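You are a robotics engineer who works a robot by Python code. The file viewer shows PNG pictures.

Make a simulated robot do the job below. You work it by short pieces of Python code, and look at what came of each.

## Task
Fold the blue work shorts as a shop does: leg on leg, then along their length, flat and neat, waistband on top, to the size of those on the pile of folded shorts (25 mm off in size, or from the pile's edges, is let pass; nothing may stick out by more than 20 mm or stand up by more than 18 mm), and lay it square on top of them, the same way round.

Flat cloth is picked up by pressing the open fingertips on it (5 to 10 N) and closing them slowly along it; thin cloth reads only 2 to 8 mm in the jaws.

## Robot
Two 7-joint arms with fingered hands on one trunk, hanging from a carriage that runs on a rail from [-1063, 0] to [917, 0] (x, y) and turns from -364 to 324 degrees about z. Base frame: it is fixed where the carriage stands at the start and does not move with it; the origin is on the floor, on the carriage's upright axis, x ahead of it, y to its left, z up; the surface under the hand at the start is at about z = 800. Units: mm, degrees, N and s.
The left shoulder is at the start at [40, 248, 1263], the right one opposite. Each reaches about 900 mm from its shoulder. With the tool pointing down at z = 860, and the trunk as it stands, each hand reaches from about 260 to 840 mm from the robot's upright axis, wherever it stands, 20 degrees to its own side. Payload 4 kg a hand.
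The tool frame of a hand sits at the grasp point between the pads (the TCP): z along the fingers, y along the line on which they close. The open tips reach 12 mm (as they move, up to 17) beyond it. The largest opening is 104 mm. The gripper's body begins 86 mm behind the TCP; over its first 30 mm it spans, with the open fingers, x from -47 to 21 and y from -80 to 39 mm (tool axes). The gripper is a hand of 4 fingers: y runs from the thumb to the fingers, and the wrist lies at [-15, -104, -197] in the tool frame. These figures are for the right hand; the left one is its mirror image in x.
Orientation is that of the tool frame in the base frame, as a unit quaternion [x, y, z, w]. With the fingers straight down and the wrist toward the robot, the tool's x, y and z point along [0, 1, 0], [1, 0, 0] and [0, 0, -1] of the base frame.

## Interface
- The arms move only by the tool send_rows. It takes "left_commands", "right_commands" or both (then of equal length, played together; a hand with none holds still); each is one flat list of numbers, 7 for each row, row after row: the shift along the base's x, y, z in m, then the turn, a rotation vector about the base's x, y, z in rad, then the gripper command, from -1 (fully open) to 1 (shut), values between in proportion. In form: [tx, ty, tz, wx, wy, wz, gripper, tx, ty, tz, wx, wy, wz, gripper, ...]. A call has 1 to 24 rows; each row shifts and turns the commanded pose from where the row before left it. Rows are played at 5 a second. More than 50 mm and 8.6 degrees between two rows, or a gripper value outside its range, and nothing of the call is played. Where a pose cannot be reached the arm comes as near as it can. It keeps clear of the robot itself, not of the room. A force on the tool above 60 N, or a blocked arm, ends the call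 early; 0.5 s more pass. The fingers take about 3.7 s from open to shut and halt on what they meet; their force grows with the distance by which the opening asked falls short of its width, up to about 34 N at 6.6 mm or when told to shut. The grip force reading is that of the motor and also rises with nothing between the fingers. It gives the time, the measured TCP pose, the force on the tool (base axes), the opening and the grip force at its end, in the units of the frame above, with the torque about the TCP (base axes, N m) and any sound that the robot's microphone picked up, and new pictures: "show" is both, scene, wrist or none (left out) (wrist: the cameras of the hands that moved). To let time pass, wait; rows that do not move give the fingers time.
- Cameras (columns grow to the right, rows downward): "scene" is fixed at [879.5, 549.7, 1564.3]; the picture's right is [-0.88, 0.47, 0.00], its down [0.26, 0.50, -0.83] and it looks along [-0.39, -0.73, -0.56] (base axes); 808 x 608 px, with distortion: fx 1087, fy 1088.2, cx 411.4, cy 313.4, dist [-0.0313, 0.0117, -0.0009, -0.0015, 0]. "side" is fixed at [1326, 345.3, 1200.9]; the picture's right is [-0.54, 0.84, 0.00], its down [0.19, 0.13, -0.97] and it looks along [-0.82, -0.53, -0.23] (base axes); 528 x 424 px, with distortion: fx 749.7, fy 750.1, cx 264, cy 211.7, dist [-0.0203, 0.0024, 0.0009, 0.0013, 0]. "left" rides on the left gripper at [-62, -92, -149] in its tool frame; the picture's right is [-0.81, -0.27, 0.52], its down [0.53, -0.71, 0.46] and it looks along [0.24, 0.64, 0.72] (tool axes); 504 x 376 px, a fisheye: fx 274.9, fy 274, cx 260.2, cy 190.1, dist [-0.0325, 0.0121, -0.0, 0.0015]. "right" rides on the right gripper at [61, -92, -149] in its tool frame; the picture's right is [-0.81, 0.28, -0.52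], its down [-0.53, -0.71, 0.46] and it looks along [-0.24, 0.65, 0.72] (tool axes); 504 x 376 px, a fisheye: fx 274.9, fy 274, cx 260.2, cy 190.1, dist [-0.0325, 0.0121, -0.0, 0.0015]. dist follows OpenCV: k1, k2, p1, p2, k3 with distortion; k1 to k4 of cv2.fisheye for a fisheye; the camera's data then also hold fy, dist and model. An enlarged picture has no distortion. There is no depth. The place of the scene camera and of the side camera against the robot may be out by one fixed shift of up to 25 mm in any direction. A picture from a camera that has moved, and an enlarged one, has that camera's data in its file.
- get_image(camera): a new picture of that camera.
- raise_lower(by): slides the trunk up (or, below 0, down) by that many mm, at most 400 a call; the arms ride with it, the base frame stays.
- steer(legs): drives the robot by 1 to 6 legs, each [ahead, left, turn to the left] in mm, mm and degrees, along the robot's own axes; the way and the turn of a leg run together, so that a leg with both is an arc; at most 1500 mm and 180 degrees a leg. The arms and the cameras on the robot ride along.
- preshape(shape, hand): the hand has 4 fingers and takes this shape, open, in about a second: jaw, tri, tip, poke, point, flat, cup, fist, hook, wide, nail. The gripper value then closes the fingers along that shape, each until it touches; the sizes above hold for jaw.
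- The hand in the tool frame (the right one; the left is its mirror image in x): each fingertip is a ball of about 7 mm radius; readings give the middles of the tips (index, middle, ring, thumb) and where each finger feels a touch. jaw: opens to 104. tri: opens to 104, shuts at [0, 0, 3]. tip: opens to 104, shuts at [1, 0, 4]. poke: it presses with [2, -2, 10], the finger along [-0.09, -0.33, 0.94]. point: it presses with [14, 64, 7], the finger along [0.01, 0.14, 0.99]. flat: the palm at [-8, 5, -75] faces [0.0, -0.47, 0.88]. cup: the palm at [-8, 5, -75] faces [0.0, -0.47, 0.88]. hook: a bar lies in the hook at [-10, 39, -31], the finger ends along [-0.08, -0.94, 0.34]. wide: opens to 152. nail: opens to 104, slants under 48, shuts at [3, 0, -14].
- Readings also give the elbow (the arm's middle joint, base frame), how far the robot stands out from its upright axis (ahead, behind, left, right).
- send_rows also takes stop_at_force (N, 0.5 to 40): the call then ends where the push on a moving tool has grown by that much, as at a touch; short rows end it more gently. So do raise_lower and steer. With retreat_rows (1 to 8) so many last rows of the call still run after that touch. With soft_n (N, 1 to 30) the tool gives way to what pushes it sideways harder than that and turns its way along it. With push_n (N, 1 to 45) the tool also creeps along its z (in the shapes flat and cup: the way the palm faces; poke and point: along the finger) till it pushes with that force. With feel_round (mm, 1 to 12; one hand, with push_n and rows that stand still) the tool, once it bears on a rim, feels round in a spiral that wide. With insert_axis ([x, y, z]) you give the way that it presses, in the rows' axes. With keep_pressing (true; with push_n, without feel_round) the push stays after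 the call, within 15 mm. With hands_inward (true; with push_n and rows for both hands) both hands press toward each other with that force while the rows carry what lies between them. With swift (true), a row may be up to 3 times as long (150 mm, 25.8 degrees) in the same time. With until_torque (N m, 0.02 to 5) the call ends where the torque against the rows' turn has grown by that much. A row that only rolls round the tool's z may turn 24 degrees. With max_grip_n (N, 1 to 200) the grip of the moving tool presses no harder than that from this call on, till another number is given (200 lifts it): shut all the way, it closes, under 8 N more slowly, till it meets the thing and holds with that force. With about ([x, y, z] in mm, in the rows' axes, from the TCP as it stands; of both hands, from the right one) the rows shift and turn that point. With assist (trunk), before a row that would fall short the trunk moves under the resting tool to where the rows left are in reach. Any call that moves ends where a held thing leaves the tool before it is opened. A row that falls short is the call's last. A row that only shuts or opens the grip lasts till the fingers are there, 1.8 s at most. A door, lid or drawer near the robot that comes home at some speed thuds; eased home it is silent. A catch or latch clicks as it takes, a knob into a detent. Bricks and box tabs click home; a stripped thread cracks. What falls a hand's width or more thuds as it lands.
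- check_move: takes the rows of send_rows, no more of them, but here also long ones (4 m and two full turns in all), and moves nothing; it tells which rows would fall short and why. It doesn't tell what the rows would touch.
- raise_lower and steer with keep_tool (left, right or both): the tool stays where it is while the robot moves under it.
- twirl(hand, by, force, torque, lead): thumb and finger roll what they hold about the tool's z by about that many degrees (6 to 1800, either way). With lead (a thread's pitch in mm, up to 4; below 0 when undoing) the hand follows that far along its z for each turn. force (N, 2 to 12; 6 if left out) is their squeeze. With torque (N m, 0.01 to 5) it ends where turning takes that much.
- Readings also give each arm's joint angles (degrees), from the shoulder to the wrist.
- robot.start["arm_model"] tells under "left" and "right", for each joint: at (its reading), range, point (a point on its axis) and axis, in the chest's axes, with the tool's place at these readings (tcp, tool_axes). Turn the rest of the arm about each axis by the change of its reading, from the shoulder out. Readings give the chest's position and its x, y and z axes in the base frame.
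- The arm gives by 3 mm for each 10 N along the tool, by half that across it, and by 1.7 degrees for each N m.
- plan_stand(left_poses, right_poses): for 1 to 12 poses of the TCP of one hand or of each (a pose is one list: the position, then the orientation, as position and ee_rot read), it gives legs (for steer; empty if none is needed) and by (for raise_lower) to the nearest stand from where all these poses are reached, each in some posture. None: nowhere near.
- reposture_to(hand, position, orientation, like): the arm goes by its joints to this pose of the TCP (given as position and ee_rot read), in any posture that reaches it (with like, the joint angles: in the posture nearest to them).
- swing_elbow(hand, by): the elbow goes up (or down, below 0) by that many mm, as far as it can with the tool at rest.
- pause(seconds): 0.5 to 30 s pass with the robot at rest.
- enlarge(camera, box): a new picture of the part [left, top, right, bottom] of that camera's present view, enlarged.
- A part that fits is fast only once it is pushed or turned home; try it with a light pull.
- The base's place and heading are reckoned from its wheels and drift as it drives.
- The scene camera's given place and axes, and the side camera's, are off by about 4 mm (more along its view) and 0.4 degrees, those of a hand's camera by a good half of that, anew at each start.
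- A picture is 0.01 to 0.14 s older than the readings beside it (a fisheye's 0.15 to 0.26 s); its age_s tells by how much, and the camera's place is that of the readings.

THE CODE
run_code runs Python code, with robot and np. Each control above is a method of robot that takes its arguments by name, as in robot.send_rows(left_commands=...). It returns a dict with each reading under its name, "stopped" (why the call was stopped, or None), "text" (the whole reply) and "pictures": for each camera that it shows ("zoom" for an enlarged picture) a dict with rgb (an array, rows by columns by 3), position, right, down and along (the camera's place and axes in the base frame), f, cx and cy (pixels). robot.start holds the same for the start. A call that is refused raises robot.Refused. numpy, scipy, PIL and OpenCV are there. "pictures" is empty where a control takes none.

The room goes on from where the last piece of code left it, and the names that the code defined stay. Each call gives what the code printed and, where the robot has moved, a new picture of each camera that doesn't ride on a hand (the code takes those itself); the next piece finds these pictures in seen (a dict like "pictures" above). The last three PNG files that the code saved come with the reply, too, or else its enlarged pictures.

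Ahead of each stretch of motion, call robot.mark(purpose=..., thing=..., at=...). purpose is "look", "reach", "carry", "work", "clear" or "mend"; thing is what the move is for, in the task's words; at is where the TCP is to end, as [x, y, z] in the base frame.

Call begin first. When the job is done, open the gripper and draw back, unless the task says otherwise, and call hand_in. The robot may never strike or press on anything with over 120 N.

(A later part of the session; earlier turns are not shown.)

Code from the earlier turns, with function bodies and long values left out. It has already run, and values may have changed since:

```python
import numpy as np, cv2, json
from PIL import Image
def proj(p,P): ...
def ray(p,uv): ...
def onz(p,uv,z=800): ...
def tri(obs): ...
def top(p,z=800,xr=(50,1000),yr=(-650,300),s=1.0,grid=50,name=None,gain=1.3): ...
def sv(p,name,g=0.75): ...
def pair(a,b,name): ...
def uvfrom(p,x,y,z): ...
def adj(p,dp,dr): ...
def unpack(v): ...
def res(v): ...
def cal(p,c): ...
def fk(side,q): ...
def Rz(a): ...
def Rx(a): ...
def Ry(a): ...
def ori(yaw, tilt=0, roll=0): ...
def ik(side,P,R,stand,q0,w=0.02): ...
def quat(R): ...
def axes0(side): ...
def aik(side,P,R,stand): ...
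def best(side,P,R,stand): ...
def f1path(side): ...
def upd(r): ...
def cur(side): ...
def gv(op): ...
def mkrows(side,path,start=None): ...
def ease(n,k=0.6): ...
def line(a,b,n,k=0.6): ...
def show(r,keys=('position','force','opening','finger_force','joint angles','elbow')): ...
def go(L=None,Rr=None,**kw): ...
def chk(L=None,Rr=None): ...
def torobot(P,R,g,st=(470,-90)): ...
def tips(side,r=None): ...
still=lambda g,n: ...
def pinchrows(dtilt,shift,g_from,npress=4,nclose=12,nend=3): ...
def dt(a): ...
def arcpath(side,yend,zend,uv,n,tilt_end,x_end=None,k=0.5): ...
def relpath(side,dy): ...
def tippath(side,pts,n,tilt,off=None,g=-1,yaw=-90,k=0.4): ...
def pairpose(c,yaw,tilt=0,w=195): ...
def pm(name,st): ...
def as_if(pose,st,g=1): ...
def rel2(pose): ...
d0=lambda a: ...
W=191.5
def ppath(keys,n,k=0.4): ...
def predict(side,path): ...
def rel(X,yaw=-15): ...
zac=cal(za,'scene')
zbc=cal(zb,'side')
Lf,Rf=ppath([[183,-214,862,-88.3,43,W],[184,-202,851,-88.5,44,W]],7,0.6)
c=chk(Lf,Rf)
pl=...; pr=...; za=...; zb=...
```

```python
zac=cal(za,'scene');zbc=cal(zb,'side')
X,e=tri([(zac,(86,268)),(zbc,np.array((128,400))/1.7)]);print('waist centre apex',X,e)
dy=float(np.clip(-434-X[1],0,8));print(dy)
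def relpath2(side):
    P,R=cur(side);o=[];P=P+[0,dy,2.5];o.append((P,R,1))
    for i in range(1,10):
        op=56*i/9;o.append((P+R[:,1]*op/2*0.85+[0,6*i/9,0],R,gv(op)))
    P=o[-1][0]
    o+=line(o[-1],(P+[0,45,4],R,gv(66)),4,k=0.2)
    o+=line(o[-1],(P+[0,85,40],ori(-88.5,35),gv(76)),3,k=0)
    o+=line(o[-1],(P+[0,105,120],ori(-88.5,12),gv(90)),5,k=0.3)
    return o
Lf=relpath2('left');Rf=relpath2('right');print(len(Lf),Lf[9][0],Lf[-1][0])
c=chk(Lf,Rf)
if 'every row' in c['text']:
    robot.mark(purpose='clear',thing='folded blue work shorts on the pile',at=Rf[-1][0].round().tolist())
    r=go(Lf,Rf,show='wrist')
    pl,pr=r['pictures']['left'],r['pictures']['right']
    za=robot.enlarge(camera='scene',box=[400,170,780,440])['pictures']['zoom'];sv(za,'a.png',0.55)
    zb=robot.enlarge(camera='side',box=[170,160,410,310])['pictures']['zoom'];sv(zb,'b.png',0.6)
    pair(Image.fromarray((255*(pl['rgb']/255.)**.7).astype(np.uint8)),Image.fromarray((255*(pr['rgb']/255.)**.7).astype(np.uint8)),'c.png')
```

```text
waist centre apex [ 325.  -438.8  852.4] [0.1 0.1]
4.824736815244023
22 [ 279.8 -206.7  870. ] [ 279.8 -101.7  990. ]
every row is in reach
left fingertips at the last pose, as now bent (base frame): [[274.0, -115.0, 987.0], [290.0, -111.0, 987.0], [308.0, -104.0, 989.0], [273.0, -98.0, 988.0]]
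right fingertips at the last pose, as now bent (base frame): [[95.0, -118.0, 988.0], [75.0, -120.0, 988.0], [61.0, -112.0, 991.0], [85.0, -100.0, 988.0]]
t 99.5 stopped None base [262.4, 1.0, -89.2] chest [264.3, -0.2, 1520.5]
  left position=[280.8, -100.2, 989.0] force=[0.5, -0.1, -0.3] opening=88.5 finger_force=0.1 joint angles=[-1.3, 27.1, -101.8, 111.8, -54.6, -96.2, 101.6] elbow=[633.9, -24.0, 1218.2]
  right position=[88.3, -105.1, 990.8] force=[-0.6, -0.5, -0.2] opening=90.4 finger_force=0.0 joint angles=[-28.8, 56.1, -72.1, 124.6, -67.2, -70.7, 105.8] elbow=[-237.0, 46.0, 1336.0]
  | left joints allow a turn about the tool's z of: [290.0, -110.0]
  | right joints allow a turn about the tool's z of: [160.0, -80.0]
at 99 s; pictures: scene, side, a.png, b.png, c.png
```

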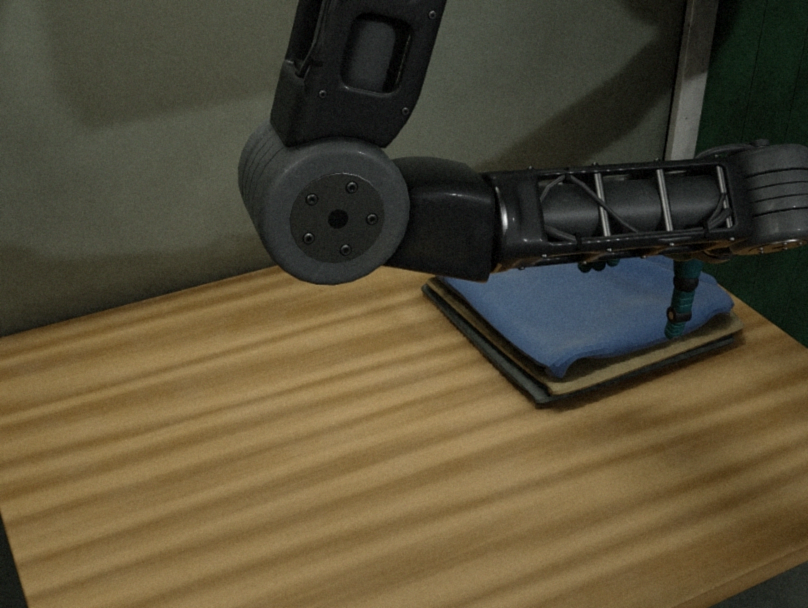

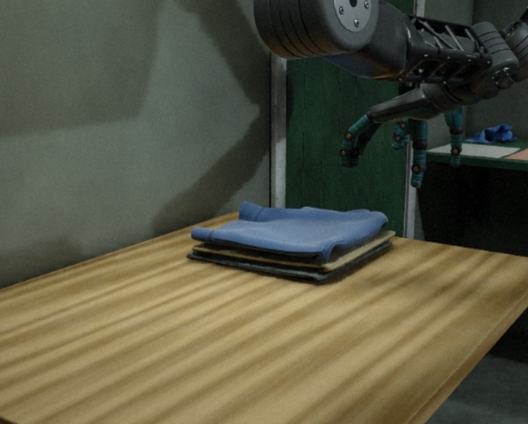

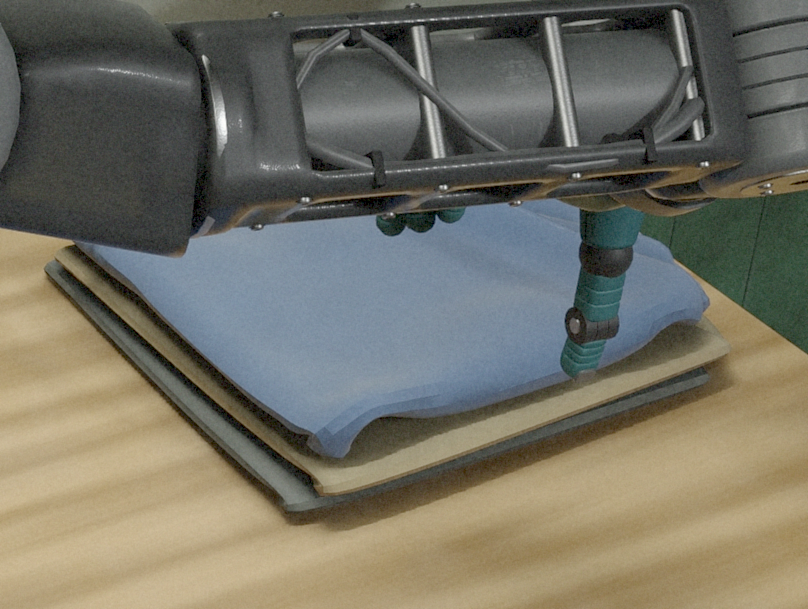

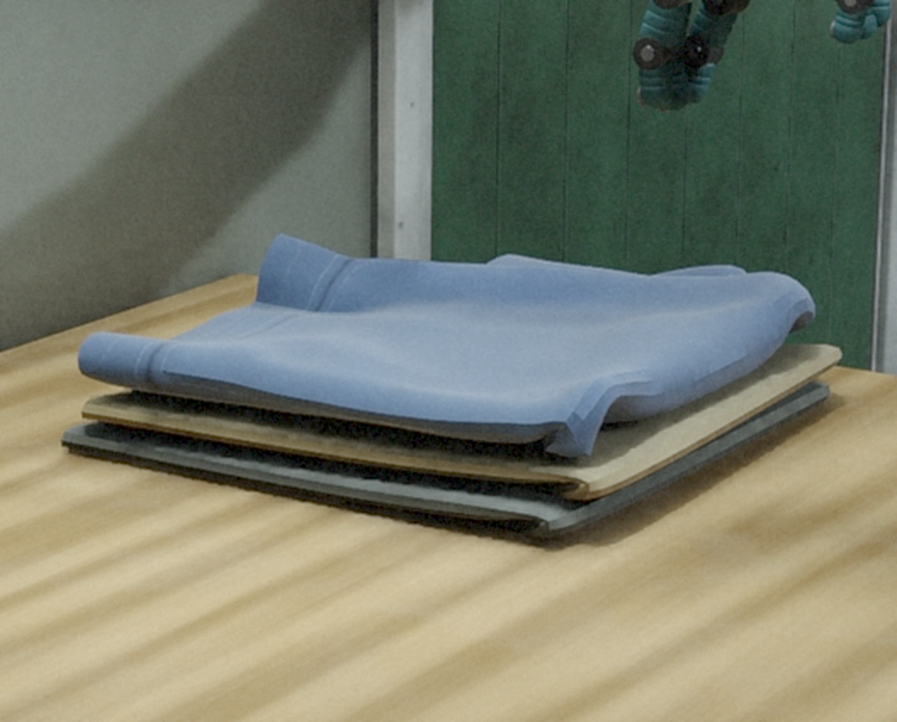

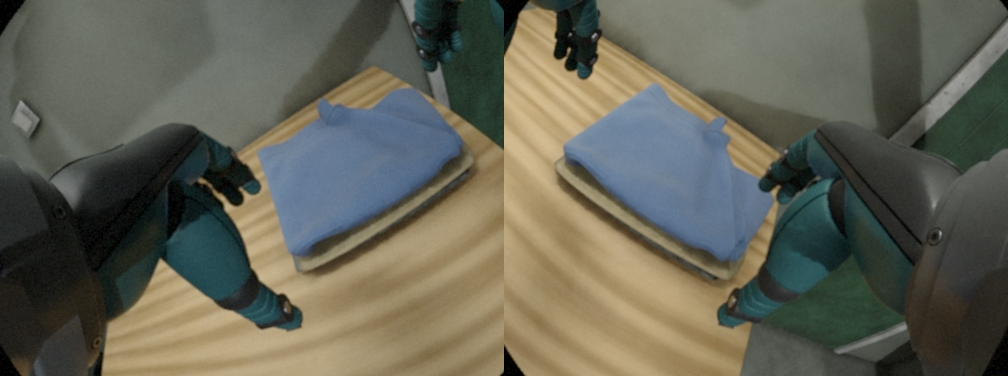

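```python
zl=robot.enlarge(camera='left',box=[270,70,470,260])['pictures']['zoom'];sv(zl,'a.png',0.7)
zr=robot.enlarge(camera='right',box=[70,70,280,290])['pictures']['zoom'];sv(zr,'b.png',0.7)
pair(top(zl,z=848,xr=(-30,370),yr=(-500,-120),s=1.7,gain=1.5),top(zr,z=848,xr=(-30,370),yr=(-500,-120),s=1.7,gain=1.5),'c.png')
print(zl['position'],zr['position'])
```

```text
[ 216.6   18.8 1116.1] [ 147.6   16.1 1117.9]
at 99 s; pictures: a.png, b.png, c.png
```

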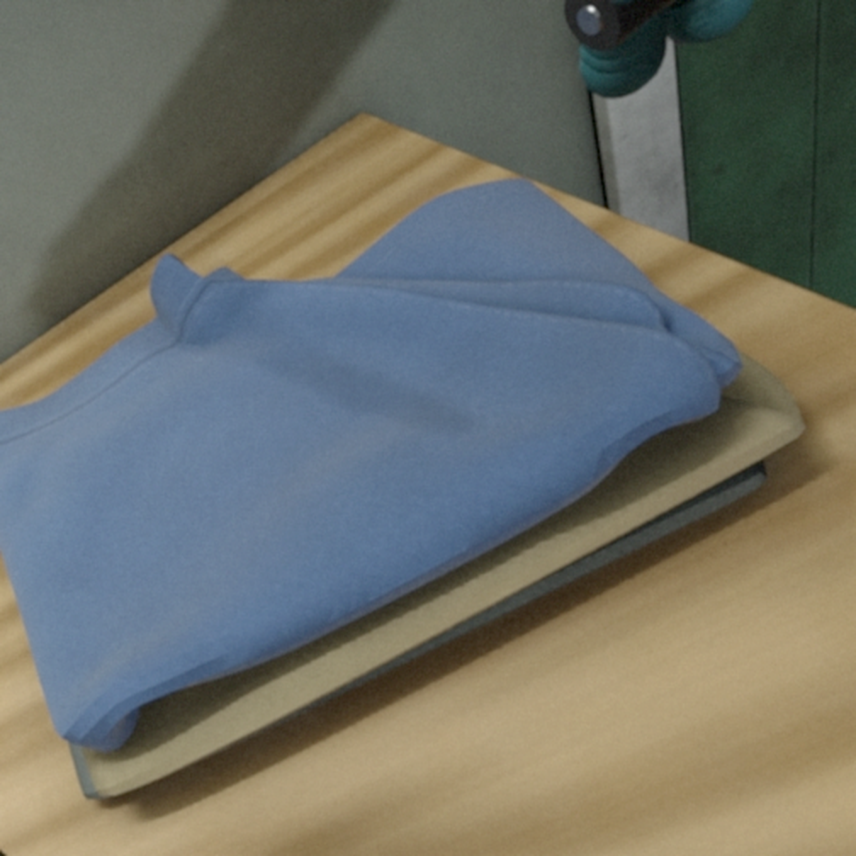

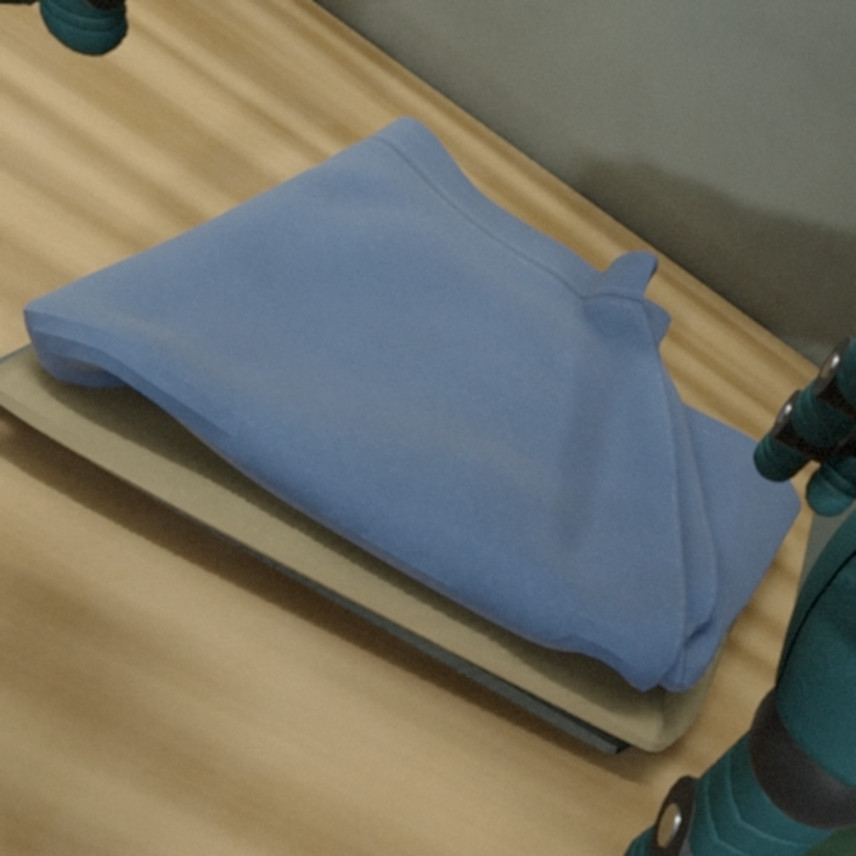

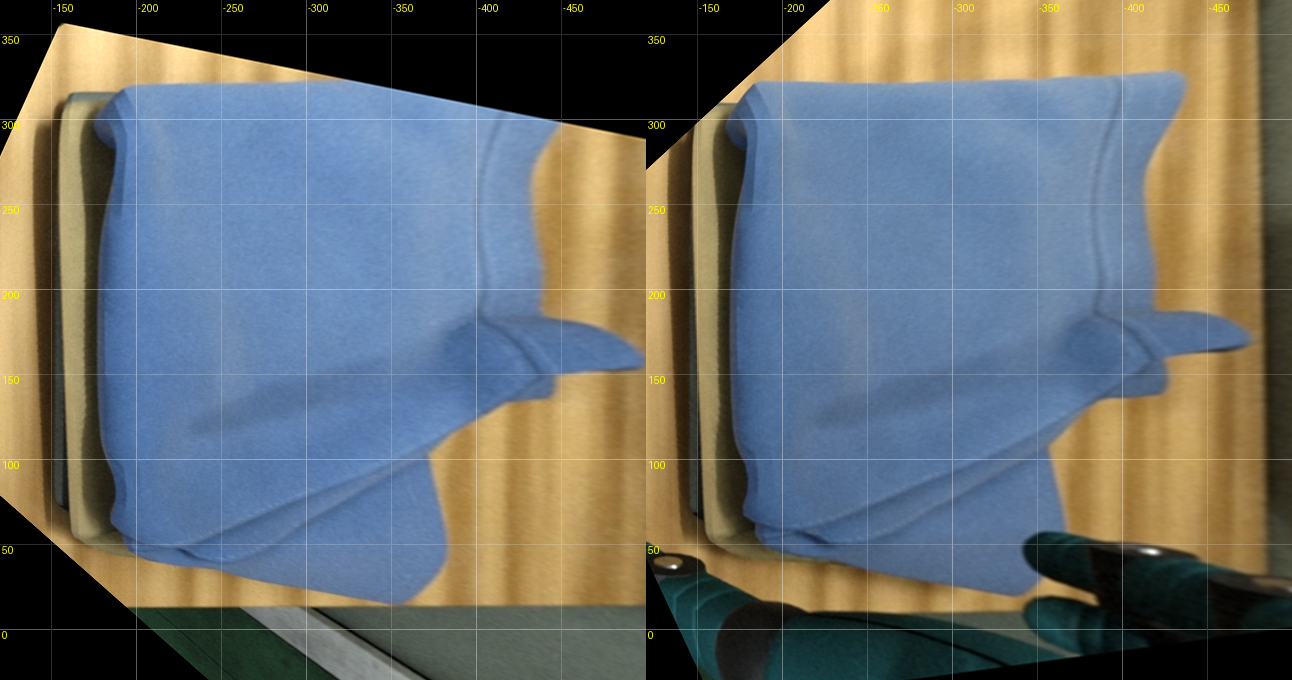

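```python
zac=cal(za,'scene');zbc=cal(zb,'side')
f=lambda u:np.array(u)/1.7
for n,o in[('tab tip',[(zl,f((170,254))),(zr,f((650,253))),(zbc,f((281,235)))]),
 ('tab wb bottom',[(zl,f((208,280))),(zr,f((643,297))),(zbc,f((350,259)))]),
 ('kink wb bottom',[(zl,f((180,341))),(zr,f((585,297))),(zbc,f((317,311)))]),
 ('kink waist edge',[(zl,f((157,318))),(zr,f((603,273))),(zbc,f((255,303)))]),
 ('lower waist corner',[(zl,f((228,268))),(zr,f((669,315)))]),
 ('centre wb top',[(zr,f((378,136))),(zbc,f((166,341)))]),
 ('centre waist top',[(zr,f((408,117))),(zbc,f((97,333)))]),
 ('fold/centre top',[(zl,f((62,737))),(zr,f((25,310))),(zac,(312,436))]),
 ('fold/side outer',[(zl,f((718,405))),(zr,f((645,690))),(zac,(703,315))]),
 ('khaki fold/side',[(zl,f((803,428))),(zr,f((660,750))),(zac,(729,350))]),
 ('hem corner',[(zl,f((525,181))),(zr,f((800,508))),(zbc,f((735,266)))]),
 ]:print(n,*tri(o))
# silhouette heights from the side camera for assumed x
for n,u,x in[('hip edge',(450,263),110),('hump',(510,254),90),('hip edge2',(600,270),75),('fold side top',(770,272),70),('fold near L pinch',(615,373),285)]:
    d=ray(zbc,f(u))[0];print(n,zbc['position']+d*(x-zbc['position'][0])/d[0])
```

```text
tab tip [ 166.6 -428.5  878.8] [5.9 6.5 1.9]
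tab wb bottom [ 157.1 -394.3  870.3] [4.5 4.1 0.6]
kink wb bottom [ 184.7 -395.2  847.5] [3.8 4.6 1.2]
kink waist edge [ 186.6 -431.5  846.6] [4.1 5.5 1.7]
lower waist corner [ 141.5 -401.6  865.9] [3.5 3.5]
centre wb top [ 318.7 -387.9  859.4] [3.7 3.7]
centre waist top [ 322.5 -424.8  858.3] [4.3 4.3]
fold/centre top [ 315.4 -181.7  856.1] [3.6 3.7 0.5]
fold/side outer [  69.1 -174.3  858.1] [3.3 2.8 0.5]
khaki fold/side [  44.  -174.2  827.1] [3.1 2.5 0.6]
hem corner [  51.3 -255.2  892.3] [22.9 15.1 35.6]
hip edge [ 110.  -363.7  862.5]
hump [  90.  -339.6  866.4]
hip edge2 [  75.  -295.   860.7]
fold side top [  70.  -202.6  870.5]
fold near L pinch [ 285.  -175.4  871.5]
at 99 s; pictures: none, as the robot has not moved
```

```python
robot.mark(purpose='work',thing='folded blue work shorts: pat the fold edge flat',at=[100,-150,900])
for h in('left','right'):r=upd(robot.preshape(shape='flat',hand=h))
OFF={'left':np.array([11,106.5,-18.]),'right':np.array([-11,106.5,-18.])}
def tp(side,tip,yaw,tilt,roll=0):
    R=ori(yaw,tilt,roll);return (np.array(tip,float)-R@OFF[side],R,-1)
Lf=line((*cur('left'),-1),tp('left',[279,-228,885],-89,24),8)
Rf=line((*cur('right'),-1),tp('right',[90,-228,885],-89,24),8)
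Lf+=line(Lf[-1],tp('left',[279,-226,860],-89,24),4,k=0.3);Rf+=line(Rf[-1],tp('right',[90,-226,860],-89,24),4,k=0.3)
c=chk(Lf+[tp('left',[279,-226,845],-89,24)],Rf+[tp('right',[90,-226,845],-89,24)])
if 'every row' in c['text']:
    r=go(Lf,Rf)
    r=upd(robot.send_rows(left_commands=still(-1,10),right_commands=still(-1,10),push_n=14,show='wrist'));print(r['text'])
    print(tips('left'),tips('right'))
    zb=robot.enlarge(camera='side',box=[170,160,450,310])['pictures']['zoom'];sv(zb,'b.png',0.6)
```

```text
every row is in reach
left fingertips at the last pose, as now bent (base frame): [[255.0, -214.0, 847.0], [278.0, -225.0, 847.0], [300.0, -216.0, 847.0], [223.0, -169.0, 851.0]]
right fingertips at the last pose, as now bent (base frame): [[112.0, -213.0, 843.0], [90.0, -223.0, 842.0], [68.0, -214.0, 840.0], [147.0, -165.0, 846.0]]
t 104.3 stopped None base [262.4, 1.0, -89.2] chest [264.3, -0.3, 1521.0]
  left position=[266.5, -135.9, 800.1] force=[0.4, 0.0, -0.2] opening=0.0 finger_force=0.1 joint angles=[-2.3, 5.2, -101.1, 52.8, -63.2, -80.7, 132.9] elbow=[511.9, -19.3, 1196.1]
  right position=[99.1, -136.0, 800.2] force=[-0.8, -0.2, 0.7] opening=0.0 finger_force=0.1 joint angles=[-17.3, 28.2, -74.0, 68.6, -88.3, -66.2, 137.7] elbow=[-112.0, 37.8, 1231.9]
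  | left joints allow a turn about the tool's z of: [220.0, -40.0]
  | right joints allow a turn about the tool's z of: [40.0, -90.0]
t: 106.9
left_position: [265.0, -136.3, 780.7]
left_ee_rot: [0.975, 0.009, 0.002, 0.221]
left_force: [1.2, -0.1, 11.6]
left_mean force: [0.67, 0.15, 5.64]
left_torque: [-0.94, 0.05, -0.03]
left_opening: 0.0
left_finger_force: 0.0
left_shape: flat
left_fingertips: [[-11.7, 96.6, -26.4], [10.9, 107.5, -21.4], [33.1, 97.3, -24.2], [-40.6, 56.9, -47.6]]
left_joint angles: [-3.5, -0.9, -101.7, 39.5, -65.3, -79.3, 139.9]
left_elbow: [478.1, -12.0, 1198.1]
right_position: [99.8, -136.7, 783.0]
right_ee_rot: [0.975, 0.007, 0.001, 0.223]
right_force: [-1.3, -0.3, 10.5]
right_mean force: [-0.89, -0.04, 5.22]
right_torque: [-0.81, 0.06, 0.04]
right_opening: 96.0
right_finger_force: 0.1
right_shape: flat
right_fingertips: [[12.2, 96.7, -26.2], [-11.4, 107.1, -20.5], [-33.1, 99.0, -25.8], [40.9, 56.1, -46.9]]
right_joint angles: [-15.8, 24.2, -74.9, 60.4, -90.6, -67.6, 142.4]
right_elbow: [-89.8, 33.0, 1223.0]
left joints allow a turn about the tool's z of: [130.0, -10.0]
right joints allow a turn about the tool's z of: [100.0, -100.0]
trunk travel left (down, up): [-643.0, 120.0]
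robot x, y, heading: [262.4, 1.0, -89.2]
stands out: [280.0, 100.0, 310.0, 430.0]
chest position: [264.0, -0.5, 1521.0]
chest axes: [[0.0083, -1.0, 0.0005], [1.0, 0.0083, -0.0002], [0.0002, 0.0005, 1.0]]
[[ 254.7 -212.3  846.2]
 [ 277.5 -223.9  846.4]
 [ 299.5 -213.   844.5]
 [ 225.  -167.9  848.2]] [[ 113.1 -212.2  848.6]
 [  89.7 -224.4  848. ]
 [  67.9 -215.1  849.3]
 [ 141.2 -166.3  849.6]]
at 107 s; pictures: scene, side, b.png
```

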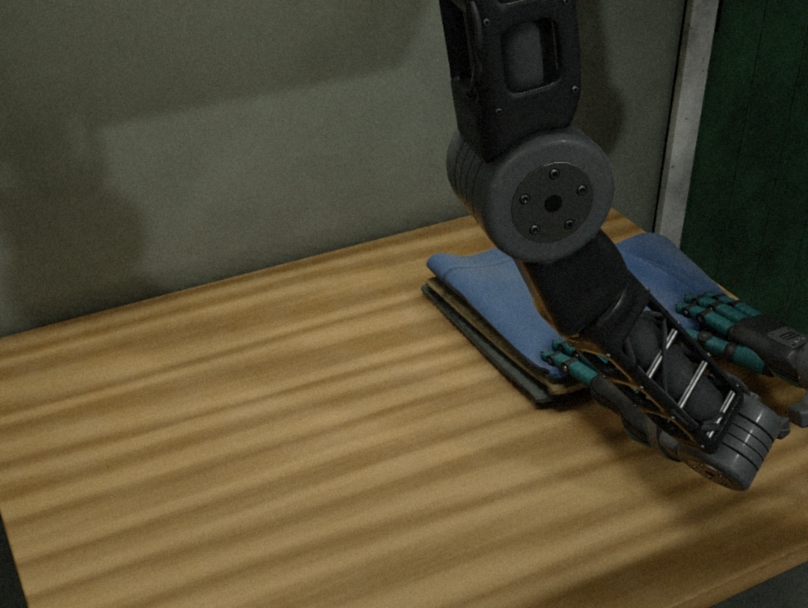

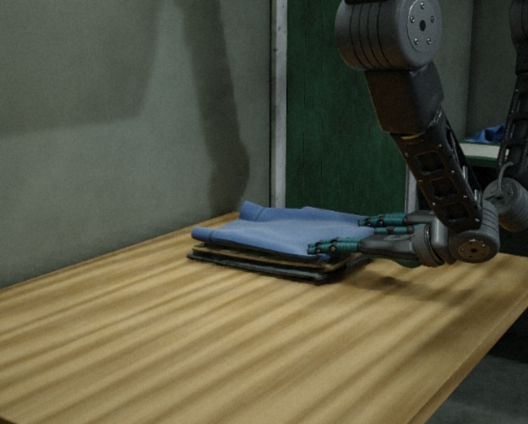

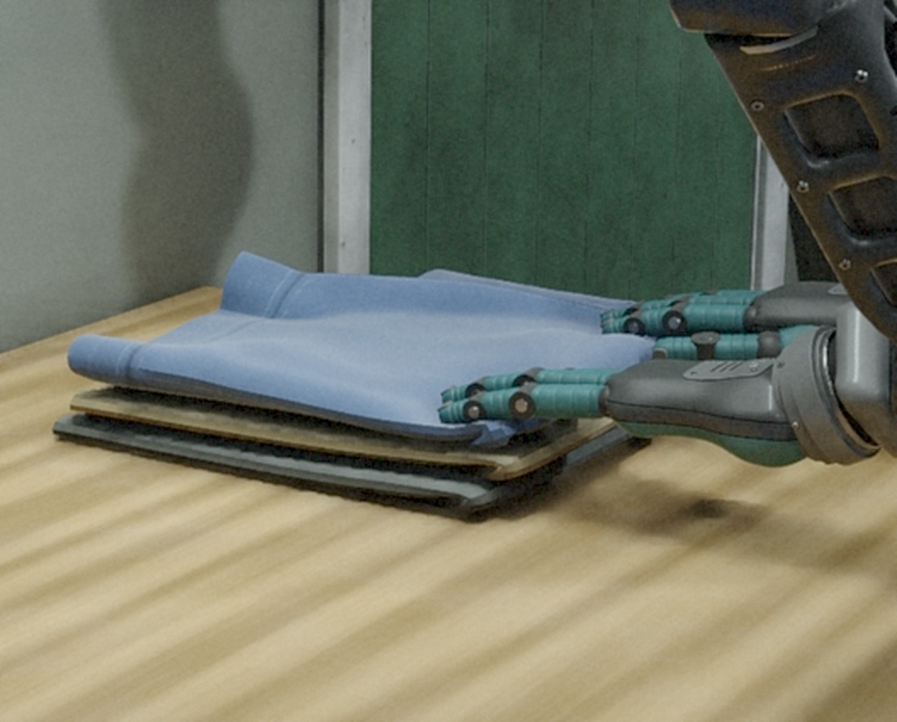

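```python
Lf=line((*cur('left'),-1),tp('left',[282,-226,905],-89,14),5);Rf=line((*cur('right'),-1),tp('right',[95,-232,905],-89,14),5)
robot.mark(purpose='work',thing='folded blue work shorts: pat the fold edge flat',at=Rf[-1][0].round().tolist())
r=go(Lf,Rf,show='wrist')
zb2=robot.enlarge(camera='side',box=[170,160,410,310])['pictures']['zoom'];sv(zb2,'a.png',0.6)
sv(zbc,'b.png',0.6)
pl,pr=r['pictures']['left'],r['pictures']['right']
pair(Image.fromarray((255*(pl['rgb']/255.)**.7).astype(np.uint8)),Image.fromarray((255*(pr['rgb']/255.)**.7).astype(np.uint8)),'c.png')
```

```text
t 109.3 stopped None base [262.4, 1.0, -89.2] chest [264.0, -0.2, 1520.6]
  left position=[268.7, -125.4, 855.9] force=[0.2, -0.2, -0.2] opening=0.0 finger_force=0.0 joint angles=[-1.2, 17.8, -97.5, 82.4, -53.2, -80.7, 114.8] elbow=[582.7, -27.1, 1202.8]
  right position=[103.3, -130.2, 857.8] force=[-0.8, -0.2, -0.2] opening=0.0 finger_force=0.0 joint angles=[-22.6, 39.7, -68.8, 95.5, -70.7, -59.5, 115.9] elbow=[-169.0, 48.8, 1269.1]
  | left joints allow a turn about the tool's z of: [130.0, -40.0]
  | right joints allow a turn about the tool's z of: [150.0, -130.0]
at 109 s; pictures: scene, side, a.png, b.png, c.png
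```

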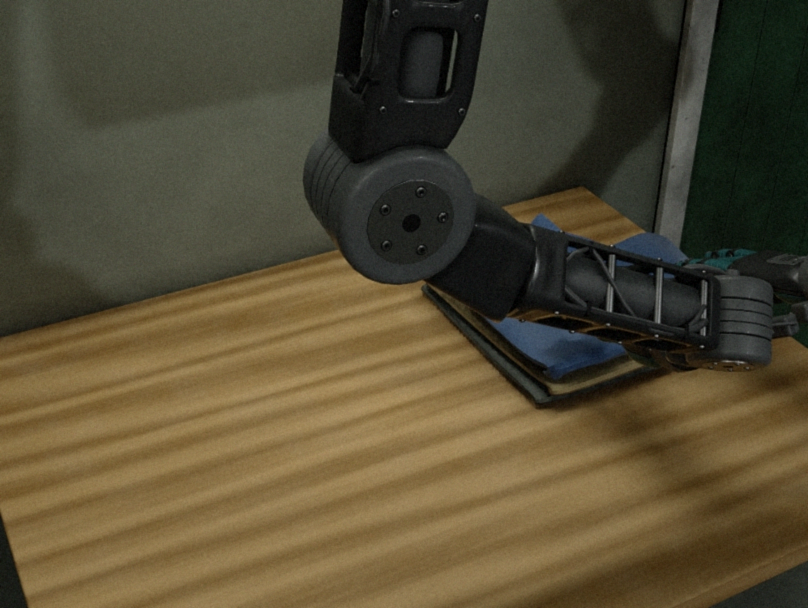

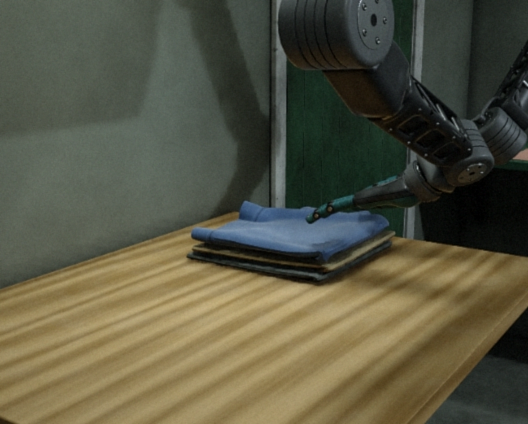

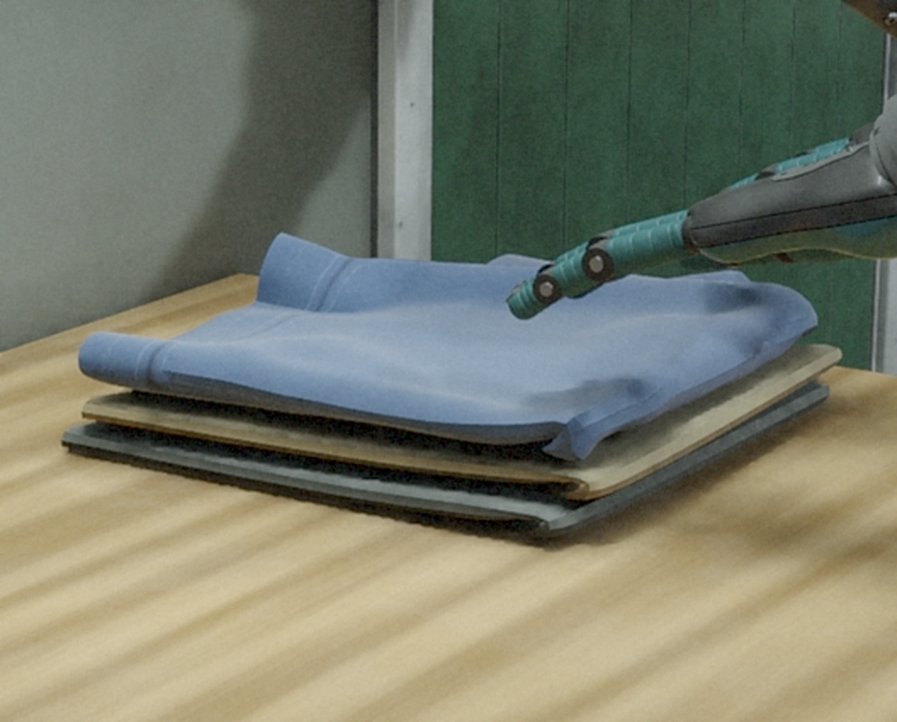

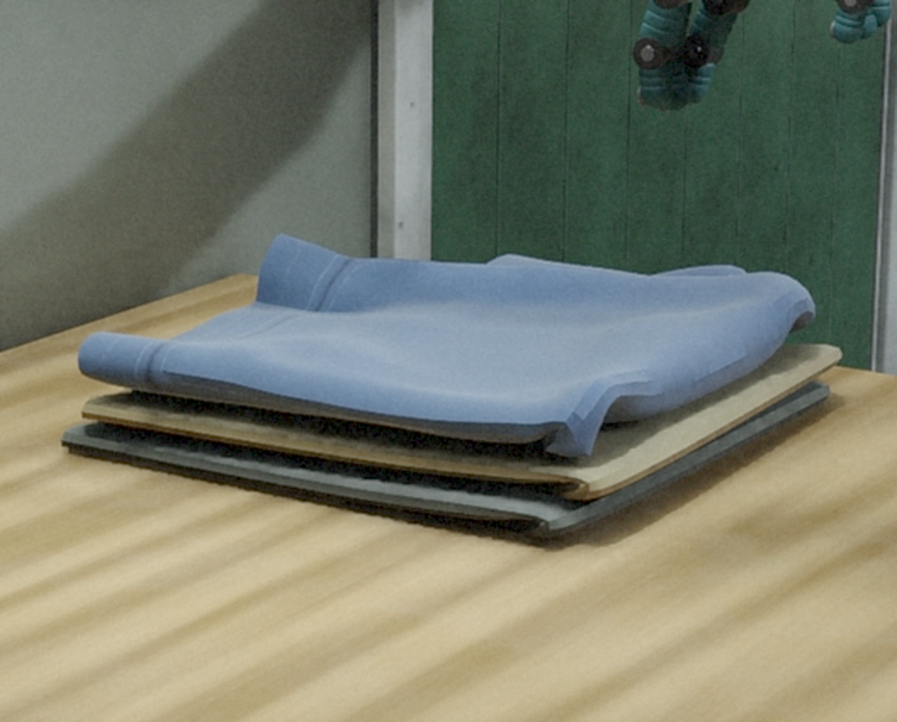

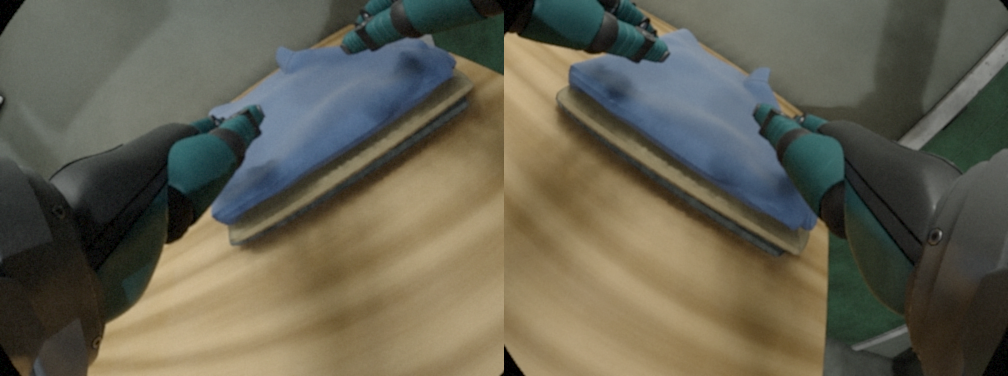

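```python
A=tp('left',[305,-400,888],-93,16);B=tp('left',[305,-430,862],-93,16.5)
Lf=line((*cur('left'),-1),A,8,0.3)+line(A,B,4,0.3)
A=tp('right',[68,-266,888],-82,23);B=tp('right',[66,-268,861],-82,23.5)
Rf=line((*cur('right'),-1),A,8,0.3)+line(A,B,4,0.3)
c=chk(Lf+[tp('left',[305,-430,843],-93,16.5)],Rf+[tp('right',[66,-268,843],-82,23.5)])
if 'every row' in c['text']:
    robot.mark(purpose='work',thing='folded blue work shorts: pat the centre fold and side seams flat',at=Rf[-1][0].round().tolist())
    r=go(Lf,Rf)
    r=upd(robot.send_rows(left_commands=still(-1,11),right_commands=still(-1,11),push_n=16,show='wrist'));show(r,keys=('position','force','torque'))
    print(tips('left'),tips('right'))
    zb=robot.enlarge(camera='side',box=[170,160,450,310])['pictures']['zoom'];sv(zb,'b.png',0.6)
```

```text
every row is in reach
left fingertips at the last pose, as now bent (base frame): [[284.0, -417.0, 847.0], [306.0, -429.0, 845.0], [329.0, -420.0, 846.0], [259.0, -372.0, 857.0]]
right fingertips at the last pose, as now bent (base frame): [[87.0, -253.0, 845.0], [66.0, -267.0, 838.0], [43.0, -261.0, 844.0], [110.0, -204.0, 849.0]]
t 112.1 stopped None base [262.4, 1.0, -89.2] chest [264.2, -0.3, 1520.4]
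  left position=[300.4, -332.8, 814.2] force=[0.1, 0.2, -0.1] opening=0.0 finger_force=0.1 joint angles=[14.2, 17.0, -90.0, 68.1, -47.8, -58.0, 116.0] elbow=[579.0, -116.0, 1211.0]
  right position=[64.9, -177.8, 802.1] force=[-0.8, 0.0, 0.0] opening=0.0 finger_force=0.0 joint angles=[-14.1, 35.9, -72.6, 73.1, -90.5, -56.8, 139.2] elbow=[-150.8, 15.1, 1246.9]
  | left joints allow a turn about the tool's z of: [320.0, -80.0]
  | right joints allow a turn about the tool's z of: [170.0, -280.0]
t 115.0 stopped None base [262.4, 1.0, -89.2] chest [264.3, -1.0, 1520.5]
  left position=[298.6, -330.7, 787.0] force=[1.8, -1.1, 17.0] torque=[-1.39, 0.21, 0.09]
  right position=[66.0, -178.2, 780.2] force=[-1.7, 1.5, 15.3] torque=[-0.87, -0.47, 0.08]
  | left joints allow a turn about the tool's z of: [210.0, -60.0]
  | right joints allow a turn about the tool's z of: [170.0, -280.0]
[[ 282.8 -412.2  843.7]
 [ 305.3 -425.8  842.7]
 [ 328.1 -415.5  842.2]
 [ 256.5 -365.4  850.4]] [[  87.4 -252.4  845. ]
 [  66.6 -266.7  844. ]
 [  42.5 -259.5  843.2]
 [ 108.6 -204.1  847.9]]
at 115 s; pictures: scene, side, b.png
```

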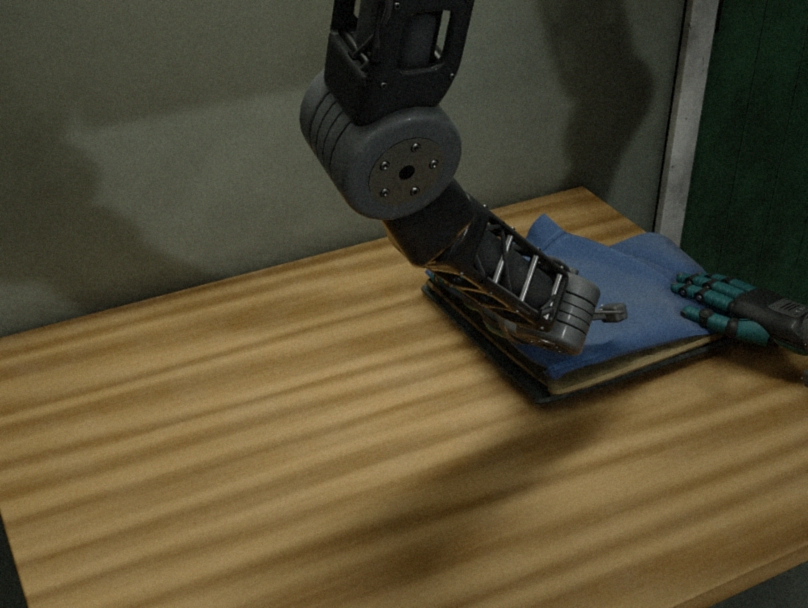

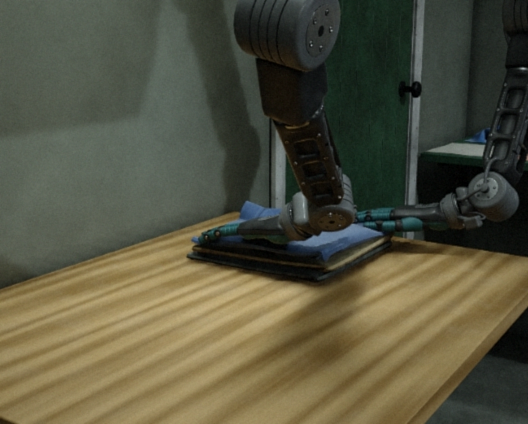

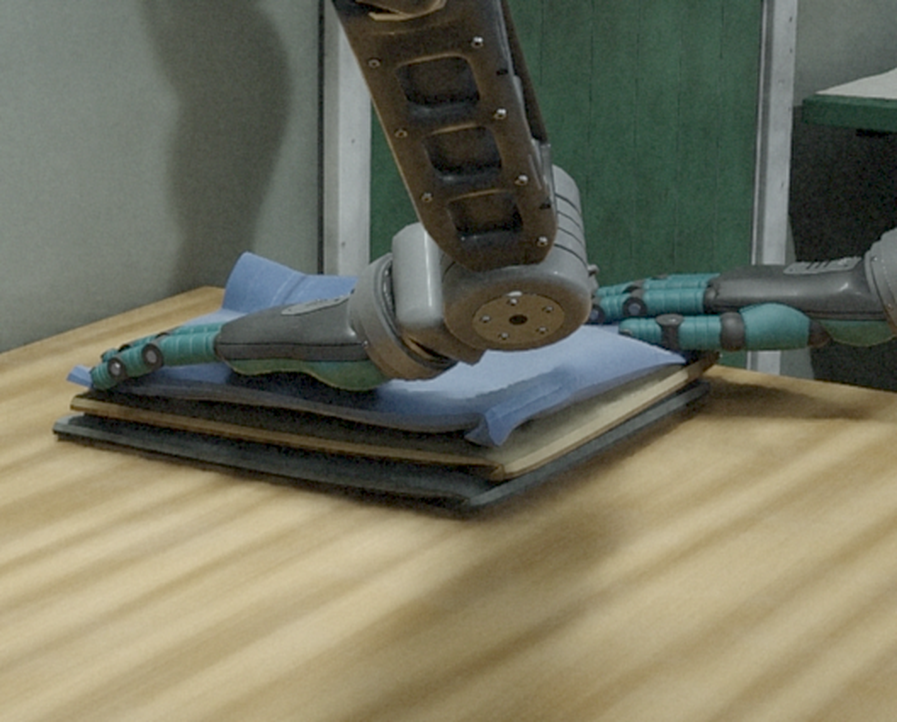

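```python
A=tp('left',[312,-425,890],-93,14);B=tp('left',[540,-380,960],-90,5)
Lf=line((*cur('left'),-1),A,3,0.2)+line(A,B,9,0.4)
A=tp('right',[72,-272,890],-82,18);B=tp('right',[205,-410,912],-80,13)
Rf=line((*cur('right'),-1),A,3,0.2)+line(A,B,8,0.3)+[tp('right',[219,-424,896],-80,13)]
pts=[[222,-427,880],[220,-428,868],[212,-428,864],[202,-428,863],[191,-428,862],[180,-428,860],[171,-428,858],[165,-428,855],[163,-428,852]]
Rf+=[tp('right',p,-80,13) for p in pts];Lf+=[Lf[-1]]*len(pts)
c=chk(Lf,Rf)
if 'every row' in c['text']:
    robot.mark(purpose='work',thing='folded blue work shorts: smooth the waistband corner flat',at=Rf[-1][0].round().tolist())
    r=go(Lf,Rf)
    r=upd(robot.send_rows(right_commands=still(-1,10),push_n=14,show='wrist'));show(r,keys=('position','force','torque'))
    print(tips('right'))
    zb=robot.enlarge(camera='side',box=[170,160,410,310])['pictures']['zoom'];sv(zb,'b.png',0.6)
    za=robot.enlarge(camera='scene',box=[400,150,780,440])['pictures']['zoom'];sv(za,'a.png',0.55)
```

```text
every row is in reach
left fingertips at the last pose, as now bent (base frame): [[518.0, -366.0, 954.0], [541.0, -377.0, 950.0], [563.0, -366.0, 953.0], [490.0, -324.0, 974.0]]
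right fingertips at the last pose, as now bent (base frame): [[184.0, -412.0, 848.0], [163.0, -426.0, 844.0], [140.0, -420.0, 847.0], [204.0, -364.0, 861.0]]
t 119.7 stopped None base [262.4, 1.0, -89.2] chest [264.6, -0.2, 1520.7]
  left position=[530.1, -269.7, 924.9] force=[-0.1, 0.1, -0.1] opening=0.0 finger_force=0.2 joint angles=[11.9, 64.1, -84.6, 113.9, -28.9, -52.1, 105.3] elbow=[791.9, -74.0, 1356.0]
  right position=[155.8, -325.5, 804.8] force=[-0.3, 0.1, 2.1] opening=96.0 finger_force=0.1 joint angles=[-1.2, 26.3, -64.1, 75.9, -55.6, -37.4, 100.1] elbow=[-102.0, -50.1, 1216.9]
  | left joints allow a turn about the tool's z of: [310.0, -140.0]
  | right joints allow a turn about the tool's z of: [110.0, -310.0]
t 122.2 stopped None base [262.4, 1.0, -89.2] chest [264.4, -0.7, 1520.7]
  left position=[529.8, -271.1, 924.7] force=[-0.1, 0.1, 0.0] torque=[-0.04, -0.01, 0.0]
  right position=[155.7, -324.7, 794.6] force=[-1.2, -0.6, 14.2] torque=[-1.3, -0.25, 0.01]
  | right joints allow a turn about the tool's z of: [100.0, -310.0]
[[ 183.6 -408.5  841.8]
 [ 163.1 -425.5  842.2]
 [ 139.8 -417.7  841.1]
 [ 203.5 -360.4  853.3]]
at 122 s; pictures: scene, side, b.png, a.png
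```

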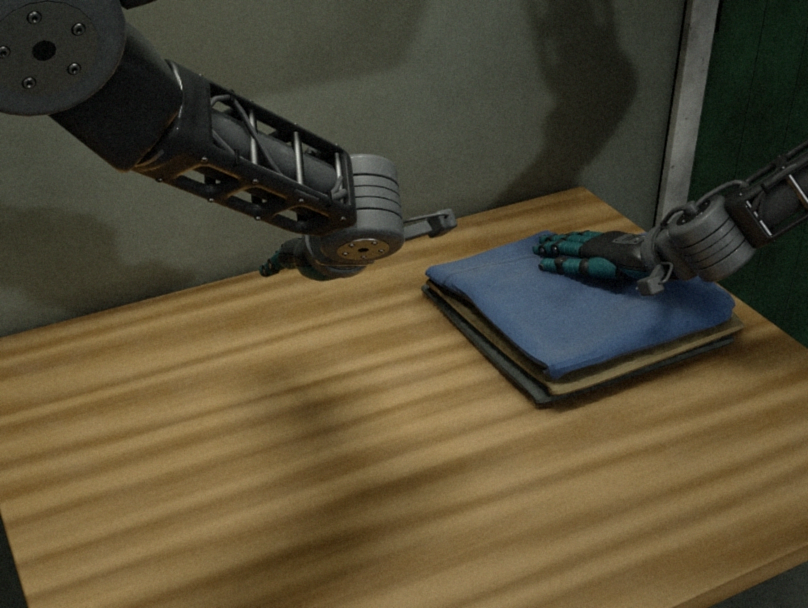

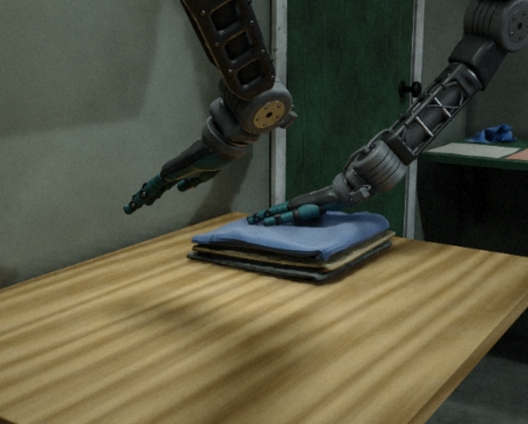

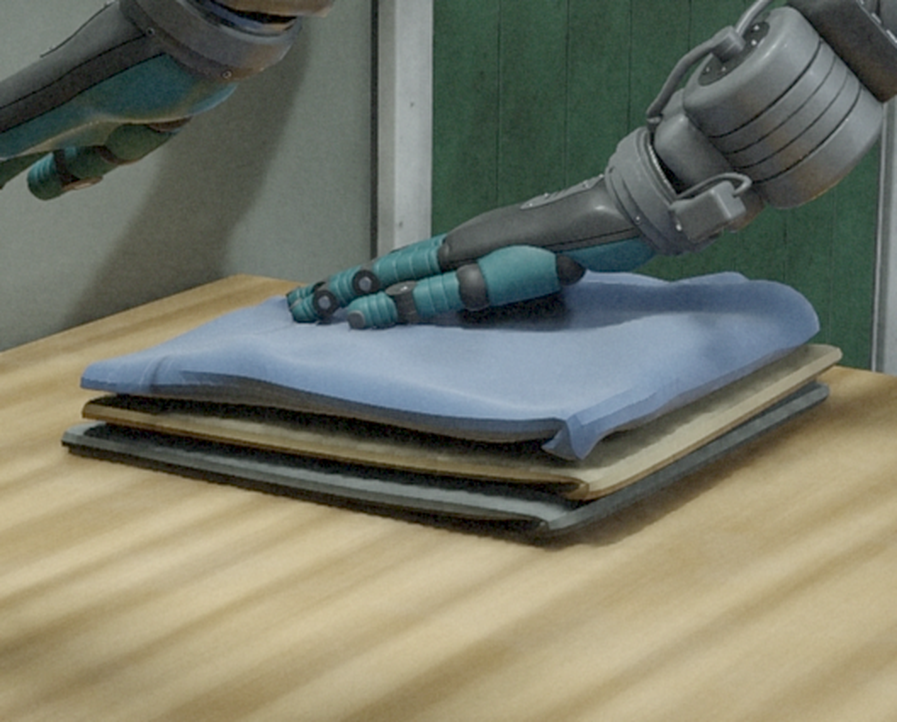

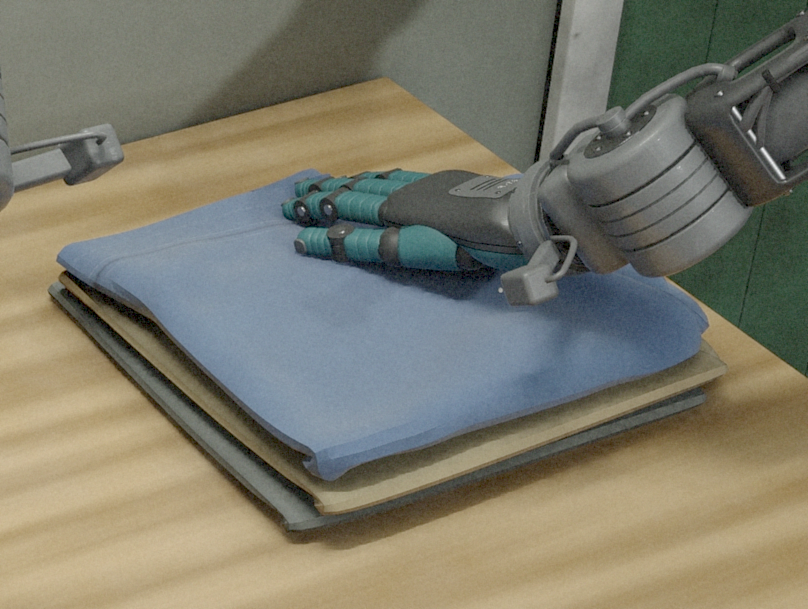

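```python
A=tp('right',[158,-424,875],-80,12);B=tp('right',[130,-390,935],-80,8)
Rf=line((*cur('right'),-1),A,3,0.3)+line(A,B,4,0.3)
robot.mark(purpose='clear',thing='folded blue work shorts on the pile',at=Rf[-1][0].round().tolist())
r=go(None,Rf,show='wrist')
zb=robot.enlarge(camera='side',box=[170,160,410,310])['pictures']['zoom'];sv(zb,'b.png',0.6)
za=robot.enlarge(camera='scene',box=[400,150,780,440])['pictures']['zoom'];sv(za,'a.png',0.55)
pr=r['pictures']['right'];pl=robot.get_image(camera='left')['pictures']['left']
pair(Image.fromarray((255*(pl['rgb']/255.)**.7).astype(np.uint8)),Image.fromarray((255*(pr['rgb']/255.)**.7).astype(np.uint8)),'c.png')
```

```text
t 124.3 stopped None base [262.4, 1.0, -89.2] chest [264.6, -0.2, 1520.8]
  left position=[530.5, -269.9, 925.0] force=[0.1, 0.2, 0.0] opening=0.0 finger_force=0.1 joint angles=[11.9, 64.1, -84.6, 113.8, -28.8, -52.0, 105.3] elbow=[791.9, -74.1, 1356.0]
  right position=[121.6, -280.9, 894.3] force=[-1.0, -0.6, 0.4] opening=96.0 finger_force=0.1 joint angles=[-6.4, 42.9, -63.2, 105.0, -34.6, -47.5, 82.9] elbow=[-185.1, -28.9, 1264.2]
  | right joints allow a turn about the tool's z of: [140.0, -100.0]
at 124 s; pictures: scene, side, b.png, a.png, c.png
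```

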